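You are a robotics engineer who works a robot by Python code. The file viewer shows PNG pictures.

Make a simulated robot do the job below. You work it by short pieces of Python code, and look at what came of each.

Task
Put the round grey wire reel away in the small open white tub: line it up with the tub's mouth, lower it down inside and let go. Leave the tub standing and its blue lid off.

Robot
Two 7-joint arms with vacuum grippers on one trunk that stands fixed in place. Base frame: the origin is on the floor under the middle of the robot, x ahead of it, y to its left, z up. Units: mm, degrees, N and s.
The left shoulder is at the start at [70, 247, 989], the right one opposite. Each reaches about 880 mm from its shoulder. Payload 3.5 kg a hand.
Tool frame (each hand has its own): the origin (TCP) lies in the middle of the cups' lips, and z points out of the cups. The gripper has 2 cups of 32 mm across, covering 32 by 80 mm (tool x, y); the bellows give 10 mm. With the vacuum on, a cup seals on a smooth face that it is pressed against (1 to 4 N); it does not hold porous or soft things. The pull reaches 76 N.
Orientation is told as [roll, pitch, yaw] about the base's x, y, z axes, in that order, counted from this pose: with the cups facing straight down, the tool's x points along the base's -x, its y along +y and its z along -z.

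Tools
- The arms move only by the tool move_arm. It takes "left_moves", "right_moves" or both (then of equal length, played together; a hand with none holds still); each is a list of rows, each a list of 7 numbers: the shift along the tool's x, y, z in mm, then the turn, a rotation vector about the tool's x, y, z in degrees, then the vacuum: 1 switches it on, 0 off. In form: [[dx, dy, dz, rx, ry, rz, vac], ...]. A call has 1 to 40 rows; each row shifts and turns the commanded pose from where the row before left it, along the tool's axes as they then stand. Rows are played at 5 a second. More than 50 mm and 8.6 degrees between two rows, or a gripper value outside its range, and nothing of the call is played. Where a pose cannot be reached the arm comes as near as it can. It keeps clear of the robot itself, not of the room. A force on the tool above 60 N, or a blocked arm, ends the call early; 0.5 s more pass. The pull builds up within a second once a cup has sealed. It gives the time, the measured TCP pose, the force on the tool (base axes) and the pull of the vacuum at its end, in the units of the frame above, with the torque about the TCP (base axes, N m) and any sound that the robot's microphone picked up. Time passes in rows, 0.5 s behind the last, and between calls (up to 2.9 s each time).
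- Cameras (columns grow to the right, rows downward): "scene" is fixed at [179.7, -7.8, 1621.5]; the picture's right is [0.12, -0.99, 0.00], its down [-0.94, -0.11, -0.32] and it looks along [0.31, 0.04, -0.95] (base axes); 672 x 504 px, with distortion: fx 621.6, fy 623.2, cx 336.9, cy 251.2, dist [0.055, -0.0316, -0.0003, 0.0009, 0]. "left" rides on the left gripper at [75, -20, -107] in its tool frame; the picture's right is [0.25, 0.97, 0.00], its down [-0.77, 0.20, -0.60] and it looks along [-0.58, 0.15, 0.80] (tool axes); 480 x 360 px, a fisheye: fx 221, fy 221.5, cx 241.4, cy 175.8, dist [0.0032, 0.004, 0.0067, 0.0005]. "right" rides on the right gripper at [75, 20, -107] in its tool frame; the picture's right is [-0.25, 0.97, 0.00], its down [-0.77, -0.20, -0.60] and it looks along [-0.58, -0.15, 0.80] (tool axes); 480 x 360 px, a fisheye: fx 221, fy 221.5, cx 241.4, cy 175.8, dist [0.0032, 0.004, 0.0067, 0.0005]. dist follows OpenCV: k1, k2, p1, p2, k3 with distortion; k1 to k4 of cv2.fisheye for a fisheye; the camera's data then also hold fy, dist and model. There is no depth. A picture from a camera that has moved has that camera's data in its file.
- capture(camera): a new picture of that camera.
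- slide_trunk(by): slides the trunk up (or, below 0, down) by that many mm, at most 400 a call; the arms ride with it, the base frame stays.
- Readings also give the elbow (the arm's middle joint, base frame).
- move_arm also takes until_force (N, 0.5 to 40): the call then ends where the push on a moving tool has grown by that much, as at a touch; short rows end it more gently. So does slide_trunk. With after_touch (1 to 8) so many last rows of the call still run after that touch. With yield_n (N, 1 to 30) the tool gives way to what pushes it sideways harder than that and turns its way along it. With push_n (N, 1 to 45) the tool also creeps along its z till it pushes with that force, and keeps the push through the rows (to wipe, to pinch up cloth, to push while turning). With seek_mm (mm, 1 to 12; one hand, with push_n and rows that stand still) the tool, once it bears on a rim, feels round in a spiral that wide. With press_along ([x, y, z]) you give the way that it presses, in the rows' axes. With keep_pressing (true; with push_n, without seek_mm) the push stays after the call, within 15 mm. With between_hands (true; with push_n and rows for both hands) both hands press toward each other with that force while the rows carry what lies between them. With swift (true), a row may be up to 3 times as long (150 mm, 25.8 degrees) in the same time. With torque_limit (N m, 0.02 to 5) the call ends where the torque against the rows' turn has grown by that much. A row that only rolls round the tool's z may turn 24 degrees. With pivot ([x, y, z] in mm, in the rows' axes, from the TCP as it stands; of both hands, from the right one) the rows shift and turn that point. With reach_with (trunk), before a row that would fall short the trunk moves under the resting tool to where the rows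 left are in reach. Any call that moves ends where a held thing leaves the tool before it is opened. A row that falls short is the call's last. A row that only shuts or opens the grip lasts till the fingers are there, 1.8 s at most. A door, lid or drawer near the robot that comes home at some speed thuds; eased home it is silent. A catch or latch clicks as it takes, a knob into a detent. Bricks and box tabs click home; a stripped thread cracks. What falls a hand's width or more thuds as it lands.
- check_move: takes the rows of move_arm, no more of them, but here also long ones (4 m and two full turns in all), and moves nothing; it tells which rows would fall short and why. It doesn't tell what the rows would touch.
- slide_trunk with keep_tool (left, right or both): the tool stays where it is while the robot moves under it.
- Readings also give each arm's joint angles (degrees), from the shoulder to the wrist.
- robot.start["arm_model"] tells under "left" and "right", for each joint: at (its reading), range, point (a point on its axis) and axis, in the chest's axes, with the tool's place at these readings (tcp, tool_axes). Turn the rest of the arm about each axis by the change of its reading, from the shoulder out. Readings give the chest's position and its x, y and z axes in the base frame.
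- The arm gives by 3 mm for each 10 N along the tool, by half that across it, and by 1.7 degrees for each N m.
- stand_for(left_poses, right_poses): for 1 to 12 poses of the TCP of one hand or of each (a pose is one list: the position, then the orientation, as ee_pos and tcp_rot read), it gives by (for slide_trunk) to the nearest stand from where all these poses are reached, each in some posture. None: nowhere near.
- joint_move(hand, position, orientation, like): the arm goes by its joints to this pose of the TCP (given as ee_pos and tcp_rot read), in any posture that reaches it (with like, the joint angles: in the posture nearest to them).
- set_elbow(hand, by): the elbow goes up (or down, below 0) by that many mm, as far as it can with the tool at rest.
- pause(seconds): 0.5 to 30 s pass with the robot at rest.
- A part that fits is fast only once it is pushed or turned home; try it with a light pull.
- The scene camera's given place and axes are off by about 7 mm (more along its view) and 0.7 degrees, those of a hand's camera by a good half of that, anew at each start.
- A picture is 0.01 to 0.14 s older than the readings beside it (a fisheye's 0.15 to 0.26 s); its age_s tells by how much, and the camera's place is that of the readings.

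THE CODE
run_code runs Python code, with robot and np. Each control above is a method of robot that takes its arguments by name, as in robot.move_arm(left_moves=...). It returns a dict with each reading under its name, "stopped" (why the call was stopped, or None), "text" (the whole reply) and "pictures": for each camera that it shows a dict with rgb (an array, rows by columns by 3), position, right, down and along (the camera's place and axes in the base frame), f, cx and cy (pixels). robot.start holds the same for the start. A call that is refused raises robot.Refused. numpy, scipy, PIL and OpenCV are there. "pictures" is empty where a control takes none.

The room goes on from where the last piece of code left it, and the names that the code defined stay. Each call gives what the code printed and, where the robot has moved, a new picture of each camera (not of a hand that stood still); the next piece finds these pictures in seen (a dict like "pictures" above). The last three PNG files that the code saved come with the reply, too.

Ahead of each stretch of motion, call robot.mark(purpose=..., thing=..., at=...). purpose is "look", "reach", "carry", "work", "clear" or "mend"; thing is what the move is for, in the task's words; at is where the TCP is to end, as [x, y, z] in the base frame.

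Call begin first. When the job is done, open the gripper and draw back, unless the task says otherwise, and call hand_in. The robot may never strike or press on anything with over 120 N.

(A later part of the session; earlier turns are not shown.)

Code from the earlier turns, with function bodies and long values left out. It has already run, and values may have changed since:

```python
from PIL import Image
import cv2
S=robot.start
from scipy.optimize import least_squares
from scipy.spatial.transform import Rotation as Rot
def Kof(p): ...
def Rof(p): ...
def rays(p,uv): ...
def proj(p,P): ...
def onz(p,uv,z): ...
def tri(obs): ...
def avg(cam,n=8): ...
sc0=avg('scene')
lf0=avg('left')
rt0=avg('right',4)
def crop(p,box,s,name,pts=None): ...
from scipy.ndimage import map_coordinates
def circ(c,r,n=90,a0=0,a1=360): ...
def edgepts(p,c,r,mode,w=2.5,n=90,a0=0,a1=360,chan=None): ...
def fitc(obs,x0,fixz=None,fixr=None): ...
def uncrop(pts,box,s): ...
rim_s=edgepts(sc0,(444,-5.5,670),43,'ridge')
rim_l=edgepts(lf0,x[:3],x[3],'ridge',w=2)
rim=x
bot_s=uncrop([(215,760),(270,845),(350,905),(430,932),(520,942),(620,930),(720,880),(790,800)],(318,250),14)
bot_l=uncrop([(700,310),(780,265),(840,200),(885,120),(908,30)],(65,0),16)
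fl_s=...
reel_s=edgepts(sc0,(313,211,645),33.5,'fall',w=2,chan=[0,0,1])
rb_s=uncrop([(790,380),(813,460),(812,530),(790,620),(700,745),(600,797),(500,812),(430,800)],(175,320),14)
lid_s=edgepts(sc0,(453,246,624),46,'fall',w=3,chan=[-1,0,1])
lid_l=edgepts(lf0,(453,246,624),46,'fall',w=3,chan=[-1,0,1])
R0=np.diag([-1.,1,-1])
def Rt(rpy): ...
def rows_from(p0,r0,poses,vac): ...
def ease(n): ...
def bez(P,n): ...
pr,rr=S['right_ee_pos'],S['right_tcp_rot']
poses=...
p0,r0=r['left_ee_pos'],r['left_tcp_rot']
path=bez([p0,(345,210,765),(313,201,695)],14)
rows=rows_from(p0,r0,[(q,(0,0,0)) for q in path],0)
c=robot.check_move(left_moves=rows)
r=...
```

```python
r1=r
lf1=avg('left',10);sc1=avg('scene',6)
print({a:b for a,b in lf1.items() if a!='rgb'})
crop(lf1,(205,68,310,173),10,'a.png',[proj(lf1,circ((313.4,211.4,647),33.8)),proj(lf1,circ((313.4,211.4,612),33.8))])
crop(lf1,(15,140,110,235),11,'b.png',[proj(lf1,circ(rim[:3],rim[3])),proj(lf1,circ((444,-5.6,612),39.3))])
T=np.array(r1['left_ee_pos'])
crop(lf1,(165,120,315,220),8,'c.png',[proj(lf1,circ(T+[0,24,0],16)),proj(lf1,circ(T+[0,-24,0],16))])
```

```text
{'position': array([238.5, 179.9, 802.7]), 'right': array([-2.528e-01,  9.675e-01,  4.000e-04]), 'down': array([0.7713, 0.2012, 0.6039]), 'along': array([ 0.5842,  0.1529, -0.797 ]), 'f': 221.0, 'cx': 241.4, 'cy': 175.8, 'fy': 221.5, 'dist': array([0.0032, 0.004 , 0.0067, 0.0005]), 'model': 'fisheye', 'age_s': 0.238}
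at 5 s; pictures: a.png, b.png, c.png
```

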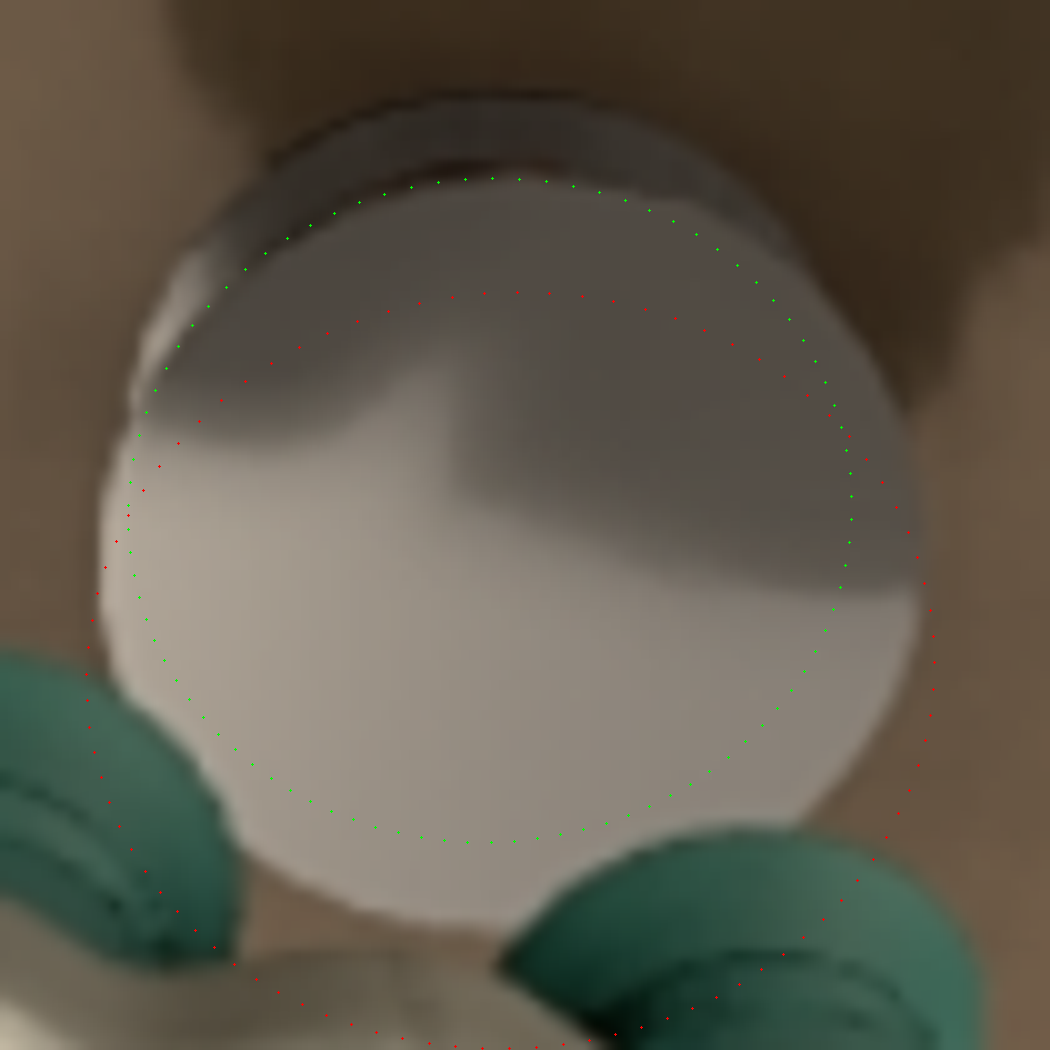

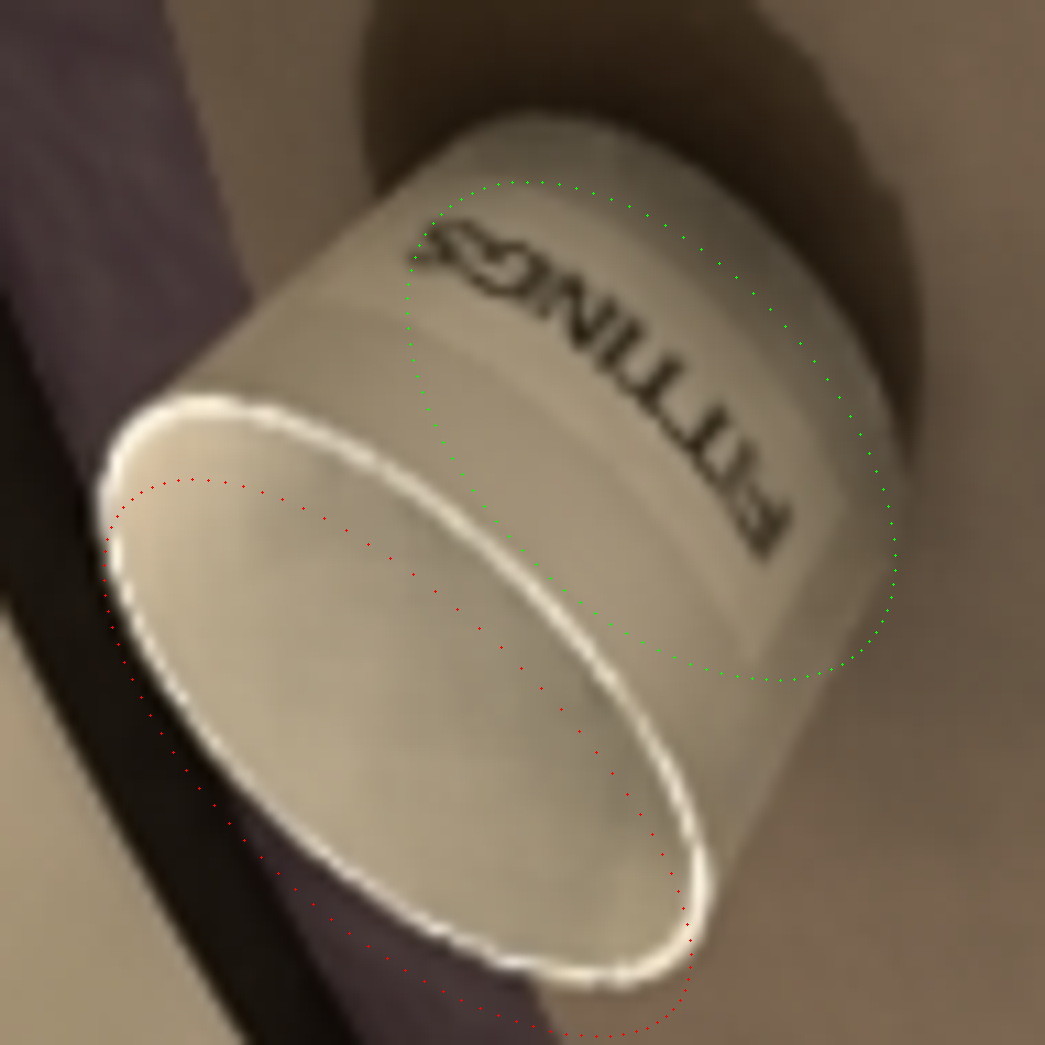

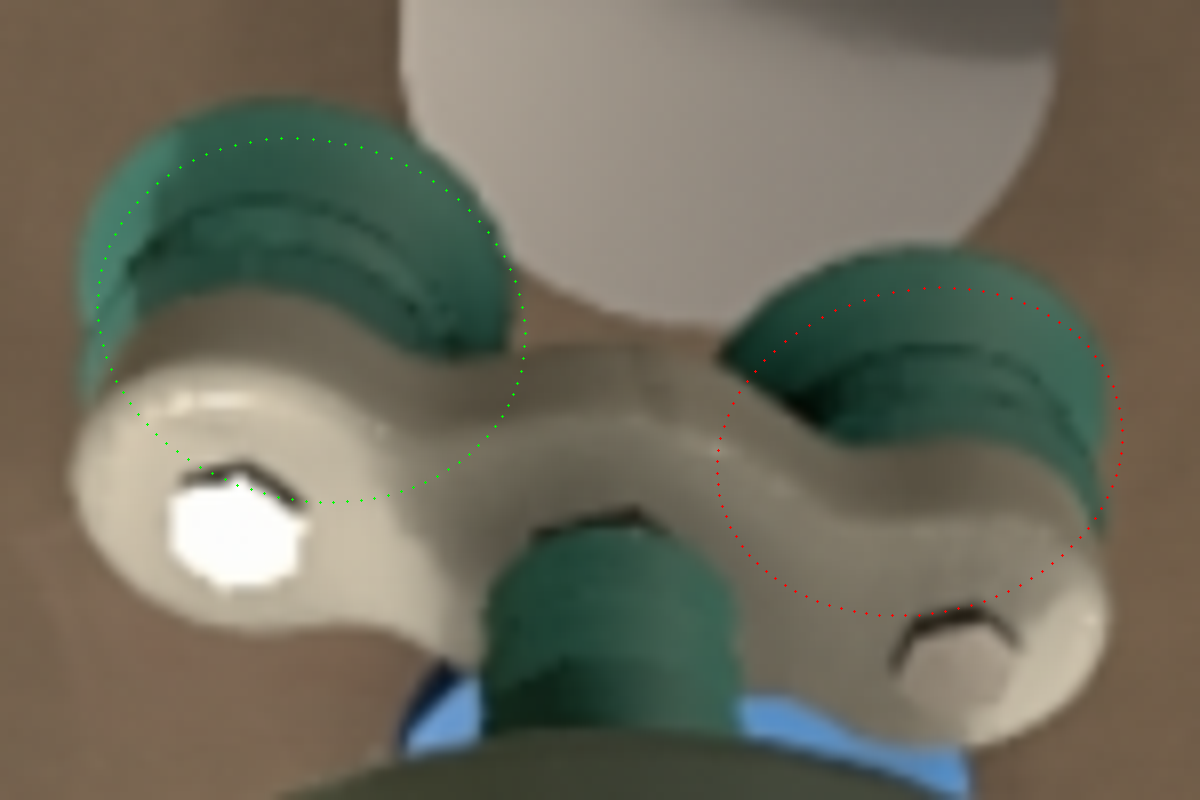

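```python
c=robot.capture(camera='right');print(c['text'])
rt1=avg('right',6)
print(seen['left']['position'],seen['right']['position'],rt1['position'],lf0['position'],rt0['position'])
def refine(p,pts,mode,w=1.5,chan=None,dens=3,closed=False):
    from scipy.interpolate import CubicSpline
    pts=np.array(pts,float);s=np.r_[0,np.cumsum(np.linalg.norm(np.diff(pts,axis=0),axis=1))]
    cs=CubicSpline(s,pts);tt=np.linspace(0,s[-1],len(pts)*dens)
    g=p['rgb'].astype(float)@(np.array(chan) if chan is not None else np.array([.3,.59,.11]));out=[]
    for a,t in zip(cs(tt),cs(tt,1)):
        t=t/np.linalg.norm(t);nn=np.array([t[1],-t[0]]);ss=np.arange(-w,w+.01,.05);P=a+ss[:,None]*nn
        v=map_coordinates(g,[P[:,1],P[:,0]],order=3)
        q={'ridge':v,'fall':-np.gradient(v),'rise':np.gradient(v),'abs':abs(np.gradient(v))}[mode];i=q.argmax()
        if 1<i<len(ss)-2: out.append(P[i])
    return np.array(out)
cupA=refine(lf1,uncrop([(78,270),(100,195),(160,135),(220,105),(280,96),(350,105),(420,138),(470,185),(505,250),(515,310)],(165,120),8),'fall',chan=[-1,1,0])
cupB=refine(lf1,uncrop([(735,340),(790,287),(850,255),(920,243),(990,255),(1050,290),(1090,340),(1108,400)],(165,120),8),'fall',chan=[-1,1,0])
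reel_l=np.r_[refine(lf1,uncrop([(120,680),(100,570),(112,480),(130,430)],(205,68),10),'fall'),
 refine(lf1,uncrop([(170,365),(250,270),(380,200),(500,178),(620,188)],(205,68),10),'fall'),
 refine(lf1,uncrop([(820,290),(880,370),(905,430)],(205,68),10),'fall'),
 refine(lf1,uncrop([(918,610),(890,710),(820,805)],(205,68),10),'fall'),
 refine(lf1,uncrop([(490,930),(400,917),(320,890),(260,855)],(205,68),10),'fall')]
rb_l=refine(lf1,uncrop([(290,165),(380,118),(500,98),(600,108)],(205,68),10),'fall')
rb_l=np.r_[rb_l,refine(lf1,uncrop([(137,370),(160,305),(190,260)],(205,68),10),'fall'),uncrop([(700,150),(770,215)],(205,68),10)]
rim_l1=refine(lf1,uncrop([(105,500),(130,432),(200,404),(300,425),(420,490),(540,595),(640,725),(700,860),(688,940),(610,977),(510,962),(400,912),(270,810),(180,695),(125,590),(107,520)],(15,140),11),'ridge')
bot_l1=refine(lf1,uncrop([(475,130),(540,110),(620,125),(720,185),(810,280),(870,375),(900,450)],(15,140),11),'fall')
crop(lf1,(165,68,315,200),7,'a.png',[cupA,cupB,reel_l,rb_l])
crop(sc0,(480,105,565,165),12,'b.png',[proj(sc0,circ(np.array(S['right_ee_pos'])+[0,24,0],16)),proj(sc0,circ(np.array(S['right_ee_pos'])+[0,-24,0],16))])
def mosaic(items,name,h=10,s=14,cols=5):
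    W=2*h*s;M=Image.new('RGB',(W*cols,W*((len(items)+cols-1)//cols)))
    for i,(p,(u,v)) in enumerate(items):
        u0,v0=int(round(u))-h,int(round(v))-h
        crop(p,(u0,v0,u0+2*h,v0+2*h),s,'/tmp/t.png',[[(u,v)]]);M.paste(Image.open('/tmp/t.png'),(W*(i%cols),W*(i//cols)))
    M.save(name)
mosaic([(sc0,(392,119.5)),(lf0,(93,130.5)),(rt0,(334,141.5)),(rt1,(320,123)),(lf1,(102,279)),(sc0,(218,107)),(rt0,(444,116.5)),(rt1,(420,102)),(lf0,(108,210.5)),(rt0,(335.5,233)),(rt1,(326,209)),(sc0,(387,428)),(lf1,(22,13)),(sc1,(228,350))],'c.png')
```

```text
taken
[238.5 179.9 802.7] [ 529.6 -173.6 1107.5] [ 529.6 -173.6 1107.5] [ 470.2  305.9 1093.8] [ 528.9 -175.  1007.6]
at 5 s; pictures: b.png, t.png, c.png
```

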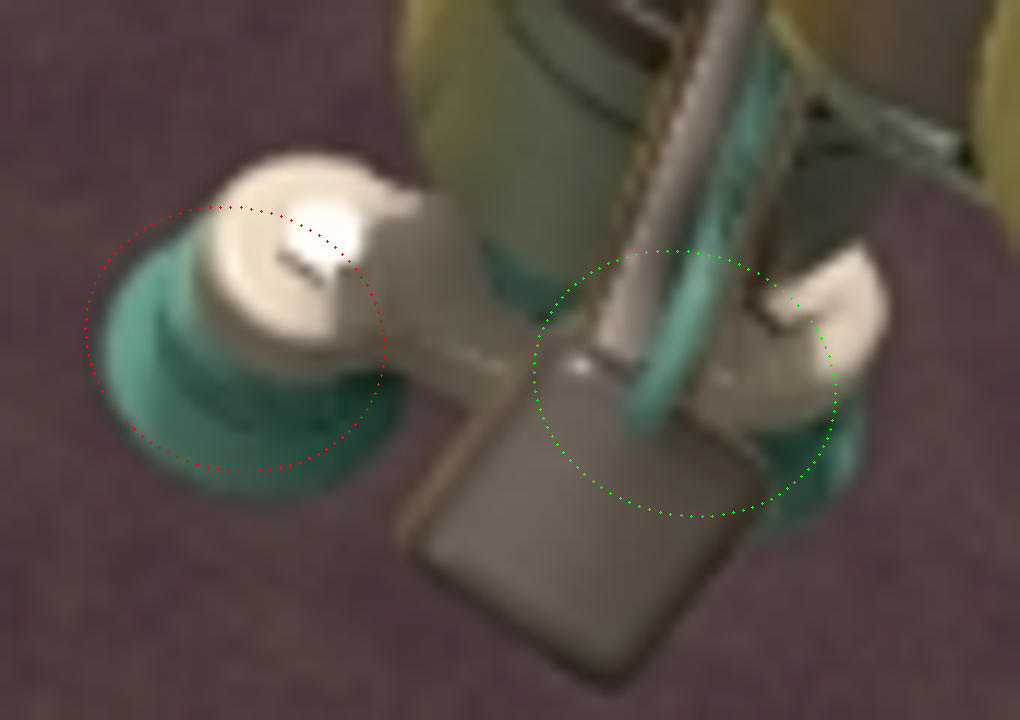

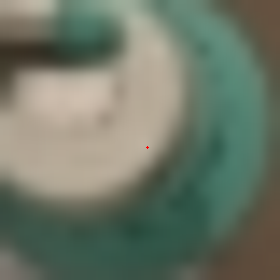

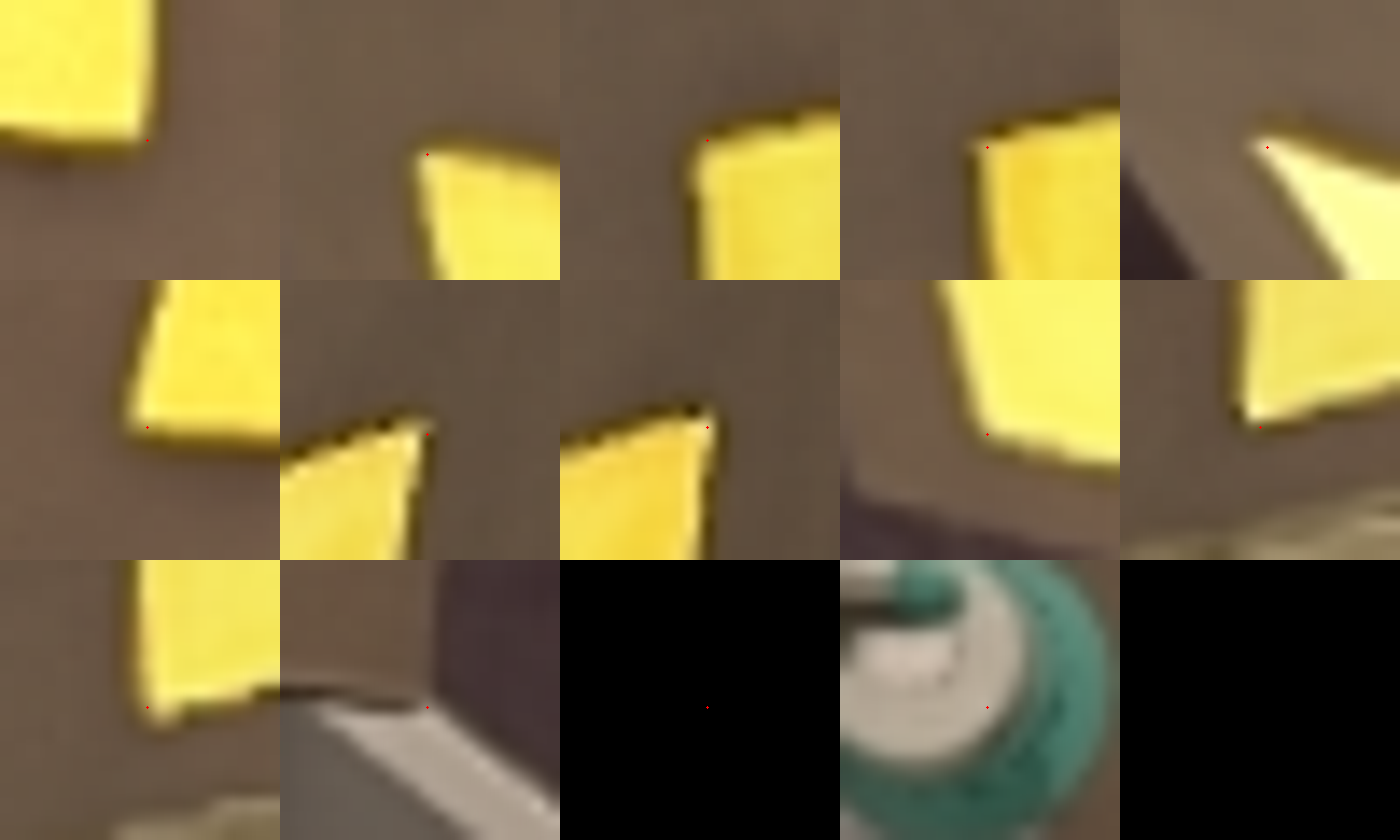

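```python
views={'sc':(sc0,'s',None),'lf0':(lf0,'l',(S['left_ee_pos'],S['left_tcp_rot'])),'lf1':(lf1,'l',(r1['left_ee_pos'],r1['left_tcp_rot'])),
       'rt0':(rt0,'r',(S['right_ee_pos'],S['right_tcp_rot'])),'rt1':(rt1,'r',(r1['right_ee_pos'],r1['right_tcp_rot']))}
cupRA=refine(rt0,uncrop([(665,300),(680,220),(740,148),(820,108),(900,96),(980,112),(1050,160),(1088,240)],(165,135),8),'fall',chan=[-1,1,0])
cupRB=refine(rt0,uncrop([(88,385),(110,315),(170,260),(260,238),(350,255),(420,300),(462,350)],(165,135),8),'fall',chan=[-1,1,0])
s_r0=refine(sc0,uncrop([(400,410),(350,470),(270,497),(180,472),(120,410),(104,345),(130,275)],(480,105),12),'fall',chan=[-1,1,0])
s_l0=refine(sc0,uncrop([(930,425),(968,470),(975,530),(935,595),(850,632),(770,615),(725,560)],(20,40),9),'fall',chan=[-1,1,0])
s_l1=edgepts(sc1,np.array(r1['left_ee_pos'])+[0,-24,0],16,'fall',w=4,n=14,a0=170,a1=320,chan=[-1,1,0])
s_r1=edgepts(sc1,np.array(r1['right_ee_pos'])+[-2,23,0],16,'fall',w=4,n=14,a0=70,a1=230,chan=[-1,1,0])
pts={'c1':[('sc',(392.0,120.0)),('lf0',(92.2,129.7)),('rt0',(333.2,141.8)),('rt1',(319.3,122.6)),('lf1',(100.3,278))],
     'c2':[('sc',(216.6,107.4)),('rt0',(444.1,115.4)),('rt1',(420.6,101))],
     'c3':[('lf0',(107.6,210.8)),('rt0',(334.5,232.8)),('rt1',(326.1,209.8))]}
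cobs=[('sc','rim',rim_s,.25),('lf0','rim',rim_l,.3),('lf1','rim',rim_l1,.25),('sc','bot',bot_s,.4),('lf0','bot',bot_l,.5),('lf1','bot',bot_l1,.4),('sc','floor',fl_s,.4),
      ('sc','reel',reel_s,.3),('lf1','reel',reel_l,.3),('sc','rb',rb_s,.5),('lf1','rb',rb_l,.4),('sc','lid',lid_s,.8),('lf0','lid',lid_l,.8),
      ('lf1',('lf1',-24),cupA,.3),('lf1',('lf1',24),cupB,.3),('rt0',('rt0',24),cupRA,.3),('rt0',('rt0',-24),cupRB,.3),
      ('sc',('rt0',24),s_r0,.4),('sc',('lf0',-24),s_l0,.4),('sc',('lf1',-24),s_l1,.4),('sc',('rt1',24),s_r1,.4)]
def orth(M):
    U,_,V=np.linalg.svd(M);return U@V
mount={'l':np.array([75,-20,-107.]),'r':np.array([75,20,-107.])}
Rm={'l':orth(Rt(S['left_tcp_rot']).T@Rof(lf0)+Rt(r1['left_tcp_rot']).T@Rof(lf1)),'r':orth(Rt(S['right_tcp_rot']).T@Rof(rt0)+Rt(r1['right_tcp_rot']).T@Rof(rt1))}
rv=lambda v:Rot.from_rotvec(v,degrees=True).as_matrix()
P0={'s':np.zeros(6),'l':np.zeros(6),'r':np.zeros(6),'lf0':np.zeros(6),'lf1':np.zeros(6),'rt0':np.zeros(6),'rt1':np.zeros(6),
    'tub':np.array([444,-5.6,671,42.4,39.3,38]),'zt':np.array([612.]),'reel':np.array([313,211,645,33.8]),'lid':np.array([453,246,624,47.]),'lip':np.array([-.5,16]),
    'c1':np.array([777,-37,615.]),'c2':np.array([763,282,615.]),'c3':np.array([1095,-27,615.])}
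def tool(P,v):
    T,r=views[v][2];p,k,_=views[v]
    R=rv(P[v][3:])@orth(Rof(p))@Rm[k].T
    return (np.array(T)+p['position']-R@mount[k])/2+P[v][:3],R
def mkcam(p,pos,R):
    q=dict(p);q['position']=pos;q['right'],q['down'],q['along']=R.T;return q
def cam(P,v):
    p,k,_=views[v]
    if k=='s': return mkcam(p,p['position']+P['s'][:3],rv(P['s'][3:])@orth(Rof(p)))
    T,R=tool(P,v);return mkcam(p,T+R@(mount[k]+P[k][:3]),R@rv(P[k][3:])@Rm[k])
def circle(P,n):
    t=P['tub'];e=P['reel'];z=P['zt'][0];I=np.eye(3)
    if isinstance(n,tuple):
        T,R=tool(P,n[0])
        if n[1]=='held': return T+R@P['held'][:3],e[3],R@rv([*P['held'][3:5],0])
        return T+R@[0,n[1],P['lip'][0]],P['lip'][1],R
    c,r={'rim':(t[:3],t[3]),'bot':([t[0],t[1],z],t[4]),'floor':([t[0],t[1],z+2.5],t[5]),'reel':(e[:3],e[3]),'rb':([e[0],e[1],z],e[3]),'lid':(P['lid'][:3],P['lid'][3])}[n]
    return np.array(c),r,I
def cres(q,uv,c,r,R):
    d=rays(q,uv);n=R[:,2];X=q['position']+d*(((c-q['position'])@n)/(d@n))[:,None]
    u=X-c;u/=np.linalg.norm(u,axis=1)[:,None];Y=c+r*u;a=proj(q,Y);t=proj(q,Y+.1*np.cross(n,u))-a;t/=np.linalg.norm(t,axis=1)[:,None]
    return (uv-a)[:,0]*t[:,1]-(uv-a)[:,1]*t[:,0]
def solve(P0):
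    keys=list(P0);ix=np.cumsum([0]+[len(P0[k]) for k in keys]);un=lambda x:{k:x[ix[i]:ix[i+1]] for i,k in enumerate(keys)}
    def f(x,rep=False):
        P=un(x);C={v:cam(P,v) for v in views};o=[]
        for v,n,uv,s in cobs:
            e=cres(C[v],uv,*circle(P,n));o.append(e/s*min(1,np.sqrt(12/len(uv))))
            if rep:print(v,n,len(uv),e.mean().round(2),e.std().round(2))
        for k,L in pts.items():
            for v,uv in L:
                e=proj(C[v],P[k])[0]-uv;o.append(e/.4)
                if rep:print(k,v,e.round(2),end=';')
        o.append(P['s']/[5,5,8,.5,.5,.5])
        for k in 'lr':o.append(P[k]/[3,3,3,.3,.3,.3])
        for v in views:
            if views[v][1]!='s':o.append(P[v]/[.5,.5,.5,.05,.05,.05])
        o.append((P['lip']-[-.5,16])/[.7,.2])
        if 'held' in P:o.append(P['held'][3:5]/2)
        return np.concatenate(o)
    R=least_squares(f,np.concatenate([P0[k] for k in keys]));f(R.x,True);print()
    sd=un(np.sqrt(np.diag(np.linalg.inv(R.jac.T@R.jac))));P=un(R.x)
    for k in keys:print(k,P[k].round(2),'+-',sd[k].round(2))
    return P
np.set_printoptions(suppress=True,linewidth=150)
P=solve(P0);print(tool(P,'lf1'))
crop(lf1,(165,68,315,200),7,'a.png',[cupA,cupB,reel_l,rb_l])
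```

```text
sc rim 90 -0.01 0.14
lf0 rim 46 -0.01 0.25
lf1 rim 48 0.03 0.13
sc bot 8 -0.01 0.22
lf0 bot 5 0.03 0.05
lf1 bot 21 -0.0 0.15
sc floor 10 -0.0 0.2
sc reel 88 0.2 0.42
lf1 reel 56 -0.08 0.4
sc rb 8 0.12 0.25
lf1 rb 23 -0.07 0.26
sc lid 90 -0.01 0.16
lf0 lid 65 0.01 0.12
lf1 ('lf1', -24) 30 -0.1 0.13
lf1 ('lf1', 24) 24 -0.03 0.12
rt0 ('rt0', 24) 24 -0.0 0.1
rt0 ('rt0', -24) 21 0.03 0.18
sc ('rt0', 24) 21 0.05 0.08
sc ('lf0', -24) 21 0.07 0.14
sc ('lf1', -24) 14 0.46 0.19
sc ('rt1', 24) 14 0.02 0.09
c1 sc [-0.53 -0.09];c1 lf0 [-0.38 -0.03];c1 rt0 [-0.49  0.14];c1 rt1 [ 0.02 -0.14];c1 lf1 [0.05 0.02];c2 sc [ 0.   -0.06];c2 rt0 [-0.21  0.25];c2 rt1 [ 0.2  -0.39];c3 lf0 [ 0.08 -0.31];c3 rt0 [-0.16  0.18];c3 rt1 [0.25 0.09];
s [ 2.51  6.3   7.95 -0.44  0.33  0.26] +- [1.56 1.91 1.13 0.11 0.11 0.08]
l [-2.03  0.03 -2.14 -0.65 -0.1  -0.21] +- [0.25 0.27 0.71 0.1  0.1  0.09]
r [ 5.07  5.5  -1.29  0.3  -0.04  0.25] +- [0.32 0.37 0.73 0.14 0.14 0.11]
lf0 [-0.23 -0.42  0.13 -0.02  0.04 -0.05] +- [0.41 0.41 0.43 0.05 0.05 0.05]
lf1 [ 0.01  0.3  -0.19  0.03 -0.04  0.06] +- [0.43 0.39 0.47 0.05 0.05 0.05]
rt0 [ 0.33 -0.17 -0.08 -0.03 -0.02 -0.04] +- [0.38 0.37 0.45 0.05 0.05 0.05]
rt1 [-0.14  0.23  0.1   0.02  0.01  0.03] +- [0.4  0.38 0.45 0.05 0.05 0.05]
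tub [445.    -5.79 663.88  43.17  41.06  38.98] +- [0.53 0.44 1.05 0.1  0.29 0.27]
zt [604.25] +- [1.12]
reel [311.11 213.99 635.73  34.71] +- [0.53 0.48 1.08 0.13]
lid [453.98 249.79 612.44  48.37] +- [0.81 0.69 2.43 0.33]
lip [-0.25 16.3 ] +- [0.66 0.06]
c1 [778.41 -36.22 610.4 ] +- [1.28 0.93 1.85]
c2 [761.77 287.55 612.49] +- [1.95 1.54 3.19]
c3 [1106.44  -26.58  610.48] +- [3.64 1.52 3.22]
(array([313.00653015, 200.27148514, 695.04630516]), array([[-0.9999983 , -0.00041334, -0.00179431],
       [-0.00041348,  0.99999991,  0.0000733 ],
       [ 0.00179428,  0.00007404, -0.99999839]]))
at 5 s; pictures: a.png
```

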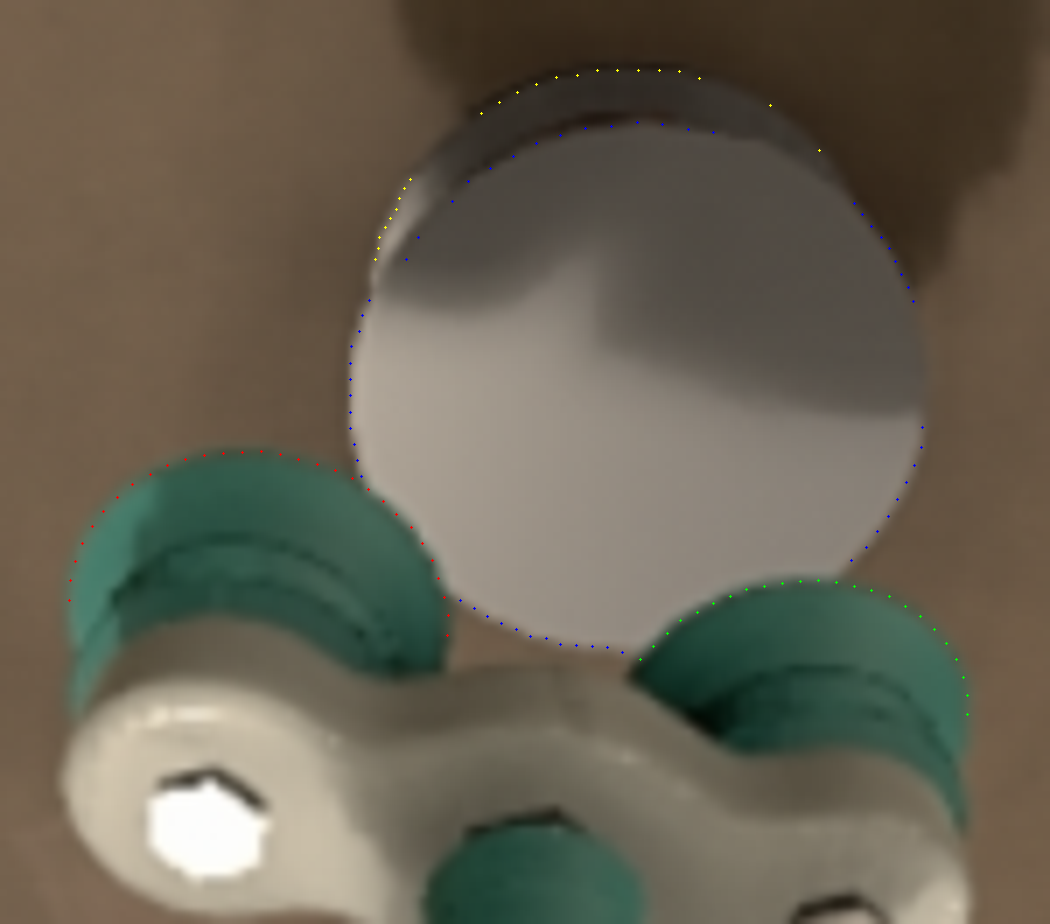

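```python
T1,_=tool(P,'lf1')
goal=np.array([311.1,207.0,643.0])
robot.mark(purpose='reach',thing='round grey wire reel',at=[311,207,635])
path=bez([T1,(311.1,207,672),goal],6)
r2=robot.move_arm(left_moves=rows_from(T1,(0,0,0),[(q,(0,0,0)) for q in path],0));print(r2['text'])
lf2=avg('left',8)
views['lf2']=(lf2,'l',(r2['left_ee_pos'],r2['left_tcp_rot']));P['lf2']=np.zeros(6)
q=cam(P,'lf2');print(tool(P,'lf2')[0])
crop(lf2,(165,85,325,220),7,'a.png',[proj(q,circ(P['reel'][:3],P['reel'][3])),proj(q,circ([*P['reel'][:2],P['zt'][0]],P['reel'][3]))])
```

```text
time_s: 6.8
left_ee_pos: [312.1, 208.4, 644.7]
left_tcp_rot: [0.0, 0.1, 0.0]
left_ft_force: [-0.6, 0.2, -0.1]
left_ft_torque: [-0.03, 0.02, -0.01]
left_pull: 0.1
left_joint angles: [104.9, -6.7, 3.9, 129.1, 2.3, 24.3, 8.4]
left_elbow: [419.7, 199.9, 1152.1]
right_ee_pos: [605.2, -192.7, 1000.1]
right_tcp_rot: [-0.1, 0.0, 0.1]
right_ft_force: [-0.5, -0.3, 0.7]
right_ft_torque: [0.0, -0.03, 0.0]
right_pull: 0.1
right_joint angles: [142.1, -2.1, 7.1, 86.3, 4.8, -55.8, 2.9]
right_elbow: [313.7, -230.0, 1349.9]
left joints allow a turn about the tool's z of: [180.0, -170.0]
trunk travel left (down, up): [-585.0, 255.0]
chest position: [0.7, 0.4, 1088.1]
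chest axes: [[1.0, 0.0, -0.0001], [0.0, 1.0, 0.0], [0.0001, 0.0, 1.0]]
[312.09436021 209.36017313 644.27933651]
at 7 s; pictures: scene, left, a.png
```

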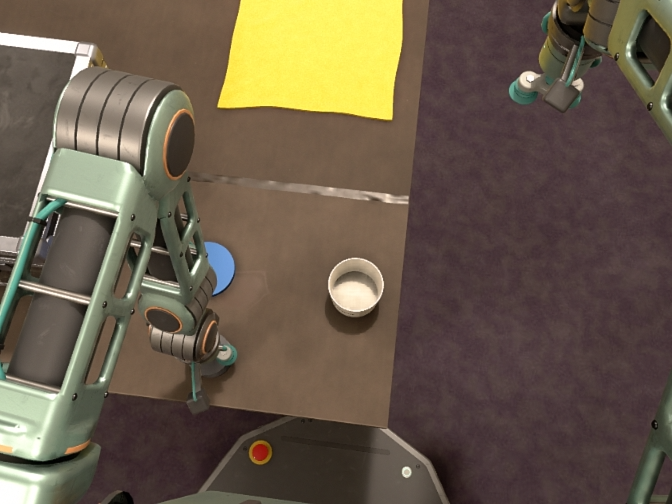

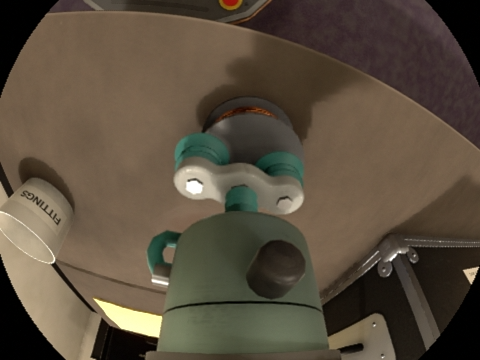

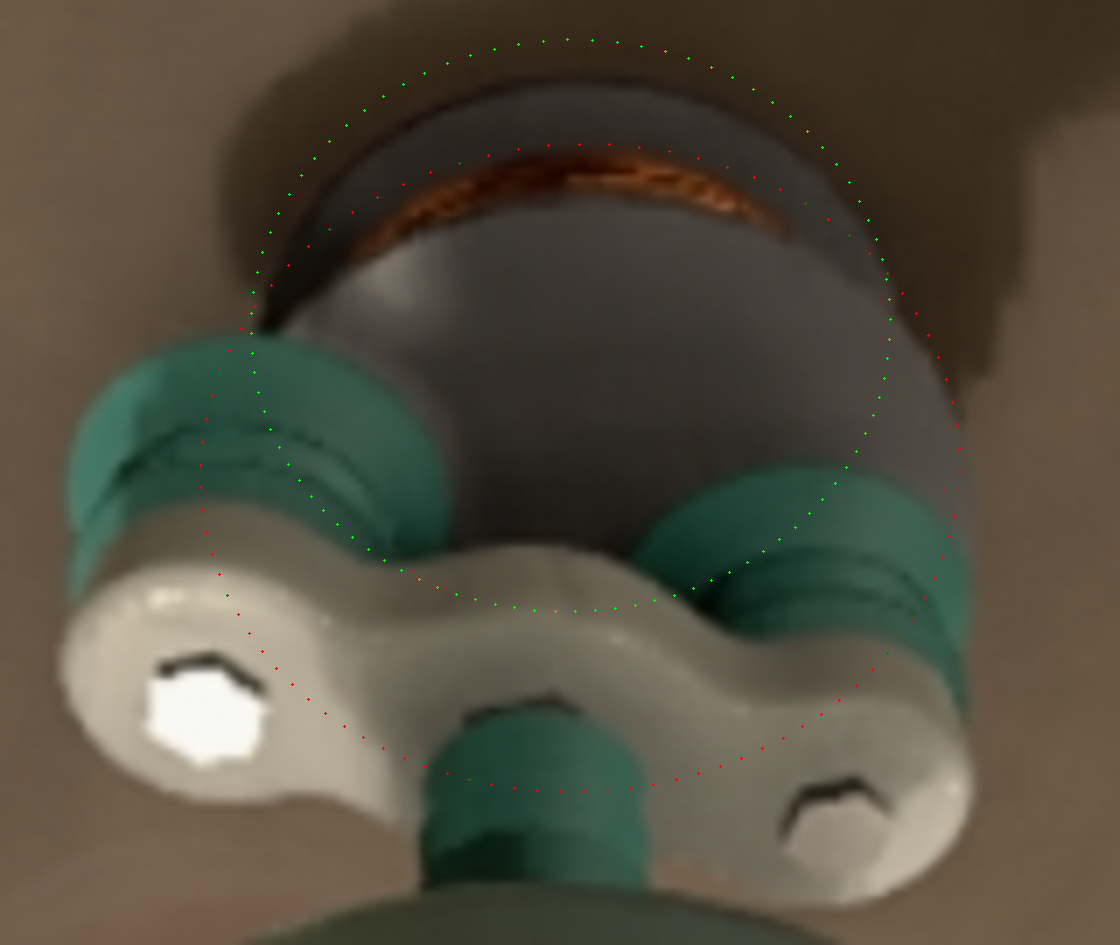

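```python
lf2b=avg('left',8);print(lf2['position'],seen['left']['position'],lf2b['position'],lf2['along'],lf2b['along'],lf1['along'])
print(np.abs(lf2b['rgb']-lf2['rgb']).mean())
q=cam(P,'lf2')
crop(lf2b,(165,85,325,220),7,'a.png',[proj(q,circ(P['reel'][:3],P['reel'][3])),proj(q,circ([*P['reel'][:2],P['zt'][0]],P['reel'][3]))])
crop(lf2b,(0,165,130,310),7,'b.png',[proj(q,circ(*circle(P,'rim')[:2])),proj(q,circ(*circle(P,'bot')[:2])),proj(q,P['c1'])])
sc2=avg('scene',6)
crop(sc2,(180,320,250,390),14,'c.png',[proj(cam(P,'sc'),circ(*circle(P,'reel')[:2])),proj(cam(P,'sc'),circ(*circle(P,('lf2',-24))[:2]))])
```

```text
[237.1 190.5 750.9] [237.1 190.5 750.9] [237.1 190.5 750.9] [ 0.5861  0.1522 -0.7959] [ 0.5861  0.1522 -0.7959] [ 0.5842  0.1529 -0.797 ]
4.941001398533951
at 7 s; pictures: a.png, b.png, c.png
```

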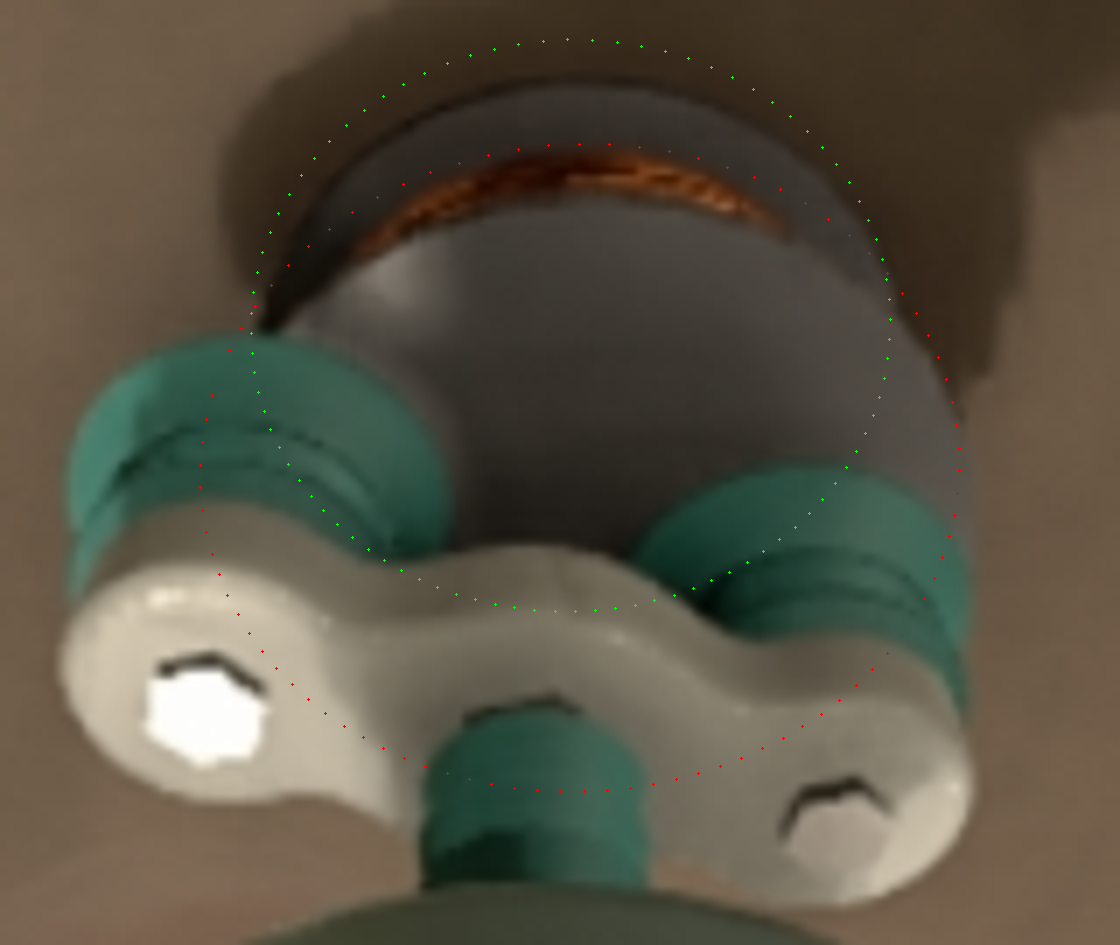

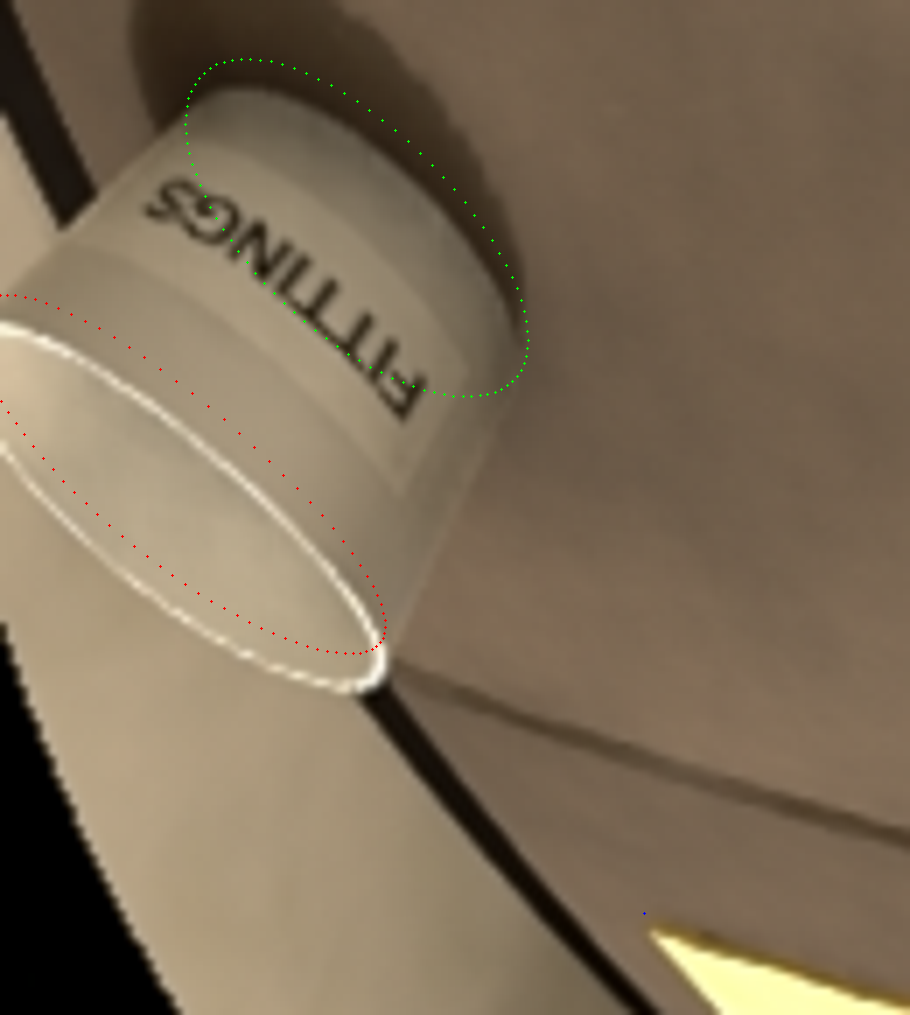

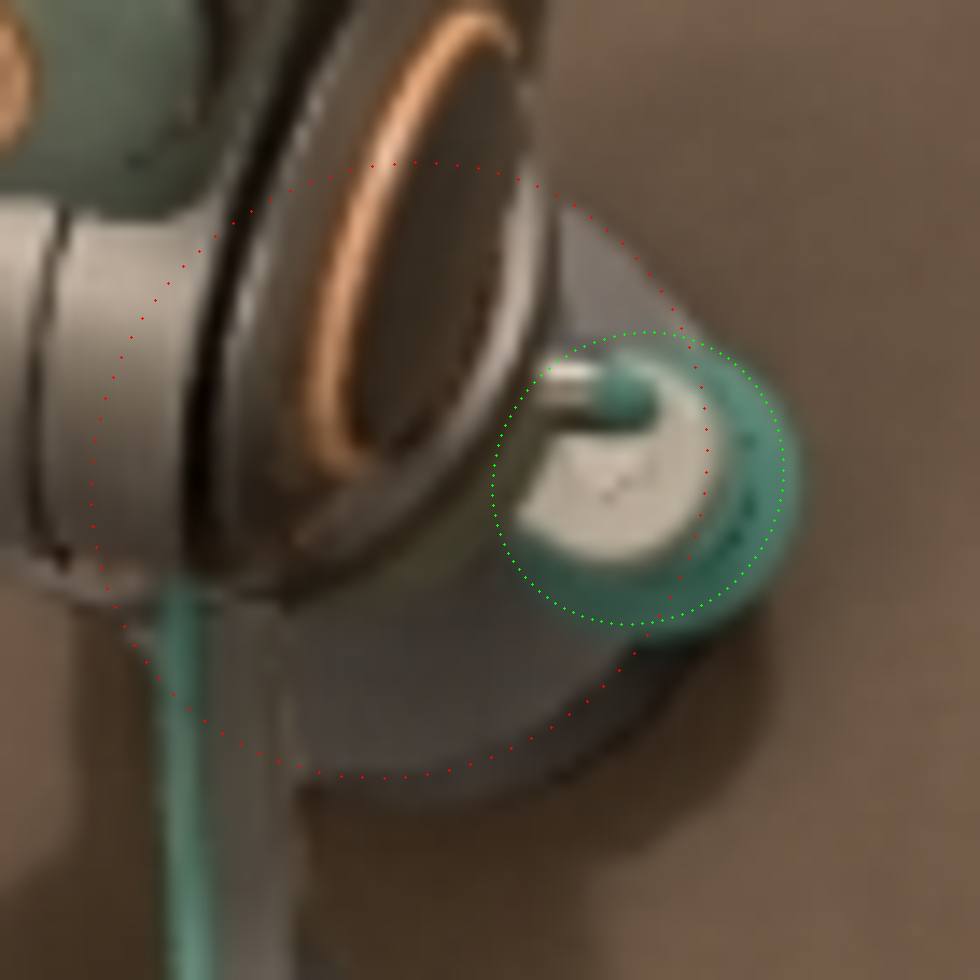

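```python
r3=robot.pause(seconds=0.5);print(r3['text'])
lf3=avg('left',8);sc3=avg('scene',6);print(lf3['position'],lf3['along'],lf3['age_s'])
def gray(p): g=p['rgb'].mean(2);return (g/g.mean()).astype(np.float32)
for nm,b in (('reel',(215,90,290,130)),('tub',(5,170,85,270)),('cloth',(85,285,150,335)),('case',(370,225,440,290))):
    A,B=[gray(p)[b[1]:b[3],b[0]:b[2]].copy() for p in (lf2b,lf3)]
    W=np.eye(2,3,dtype=np.float32);cc,W=cv2.findTransformECC(A,B,W,cv2.MOTION_TRANSLATION);print(nm,W[:,2],cc)
crop(lf3,(165,85,325,220),7,'a.png')
crop(lf3,(0,165,130,310),7,'b.png')
```

```text
time_s: 7.3
left_ee_pos: [312.3, 208.4, 644.5]
left_tcp_rot: [0.0, 0.1, 0.0]
left_ft_force: [0.6, 1.0, 0.5]
left_mean force: [-0.04, 0.11, 0.27]
left_ft_torque: [0.02, -0.01, 0.01]
left_pull: 0.1
left_joint angles: [104.9, -6.7, 3.9, 129.1, 2.3, 24.3, 8.4]
left_elbow: [419.2, 202.8, 1149.6]
right_ee_pos: [605.2, -192.8, 1000.1]
right_tcp_rot: [-0.1, 0.0, 0.1]
right_ft_force: [0.3, -0.2, 0.3]
right_mean force: [0.35, 0.15, -0.38]
right_ft_torque: [-0.02, -0.01, -0.02]
right_pull: 0.1
right_joint angles: [142.1, -2.1, 7.1, 86.3, 4.8, -55.8, 2.9]
right_elbow: [313.7, -230.0, 1349.9]
trunk travel left (down, up): [-585.0, 255.0]
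chest position: [0.8, 0.4, 1088.1]
chest axes: [[1.0, 0.0, -0.0001], [0.0, 1.0, 0.0], [0.0001, 0.0, 1.0]]
[237.3 190.4 750.7] [ 0.586   0.1524 -0.7959] 0.233
reel [-0.03263877 -0.14693266] 0.9880735289364307
tub [-0.13121775 -0.04470897] 0.9988964738986341
cloth [-0.00620029 -0.06019671] 0.999867130041446
case [ 0.01425088 -0.00064674] 0.9996386816257509
at 7 s; pictures: scene, a.png, b.png
```

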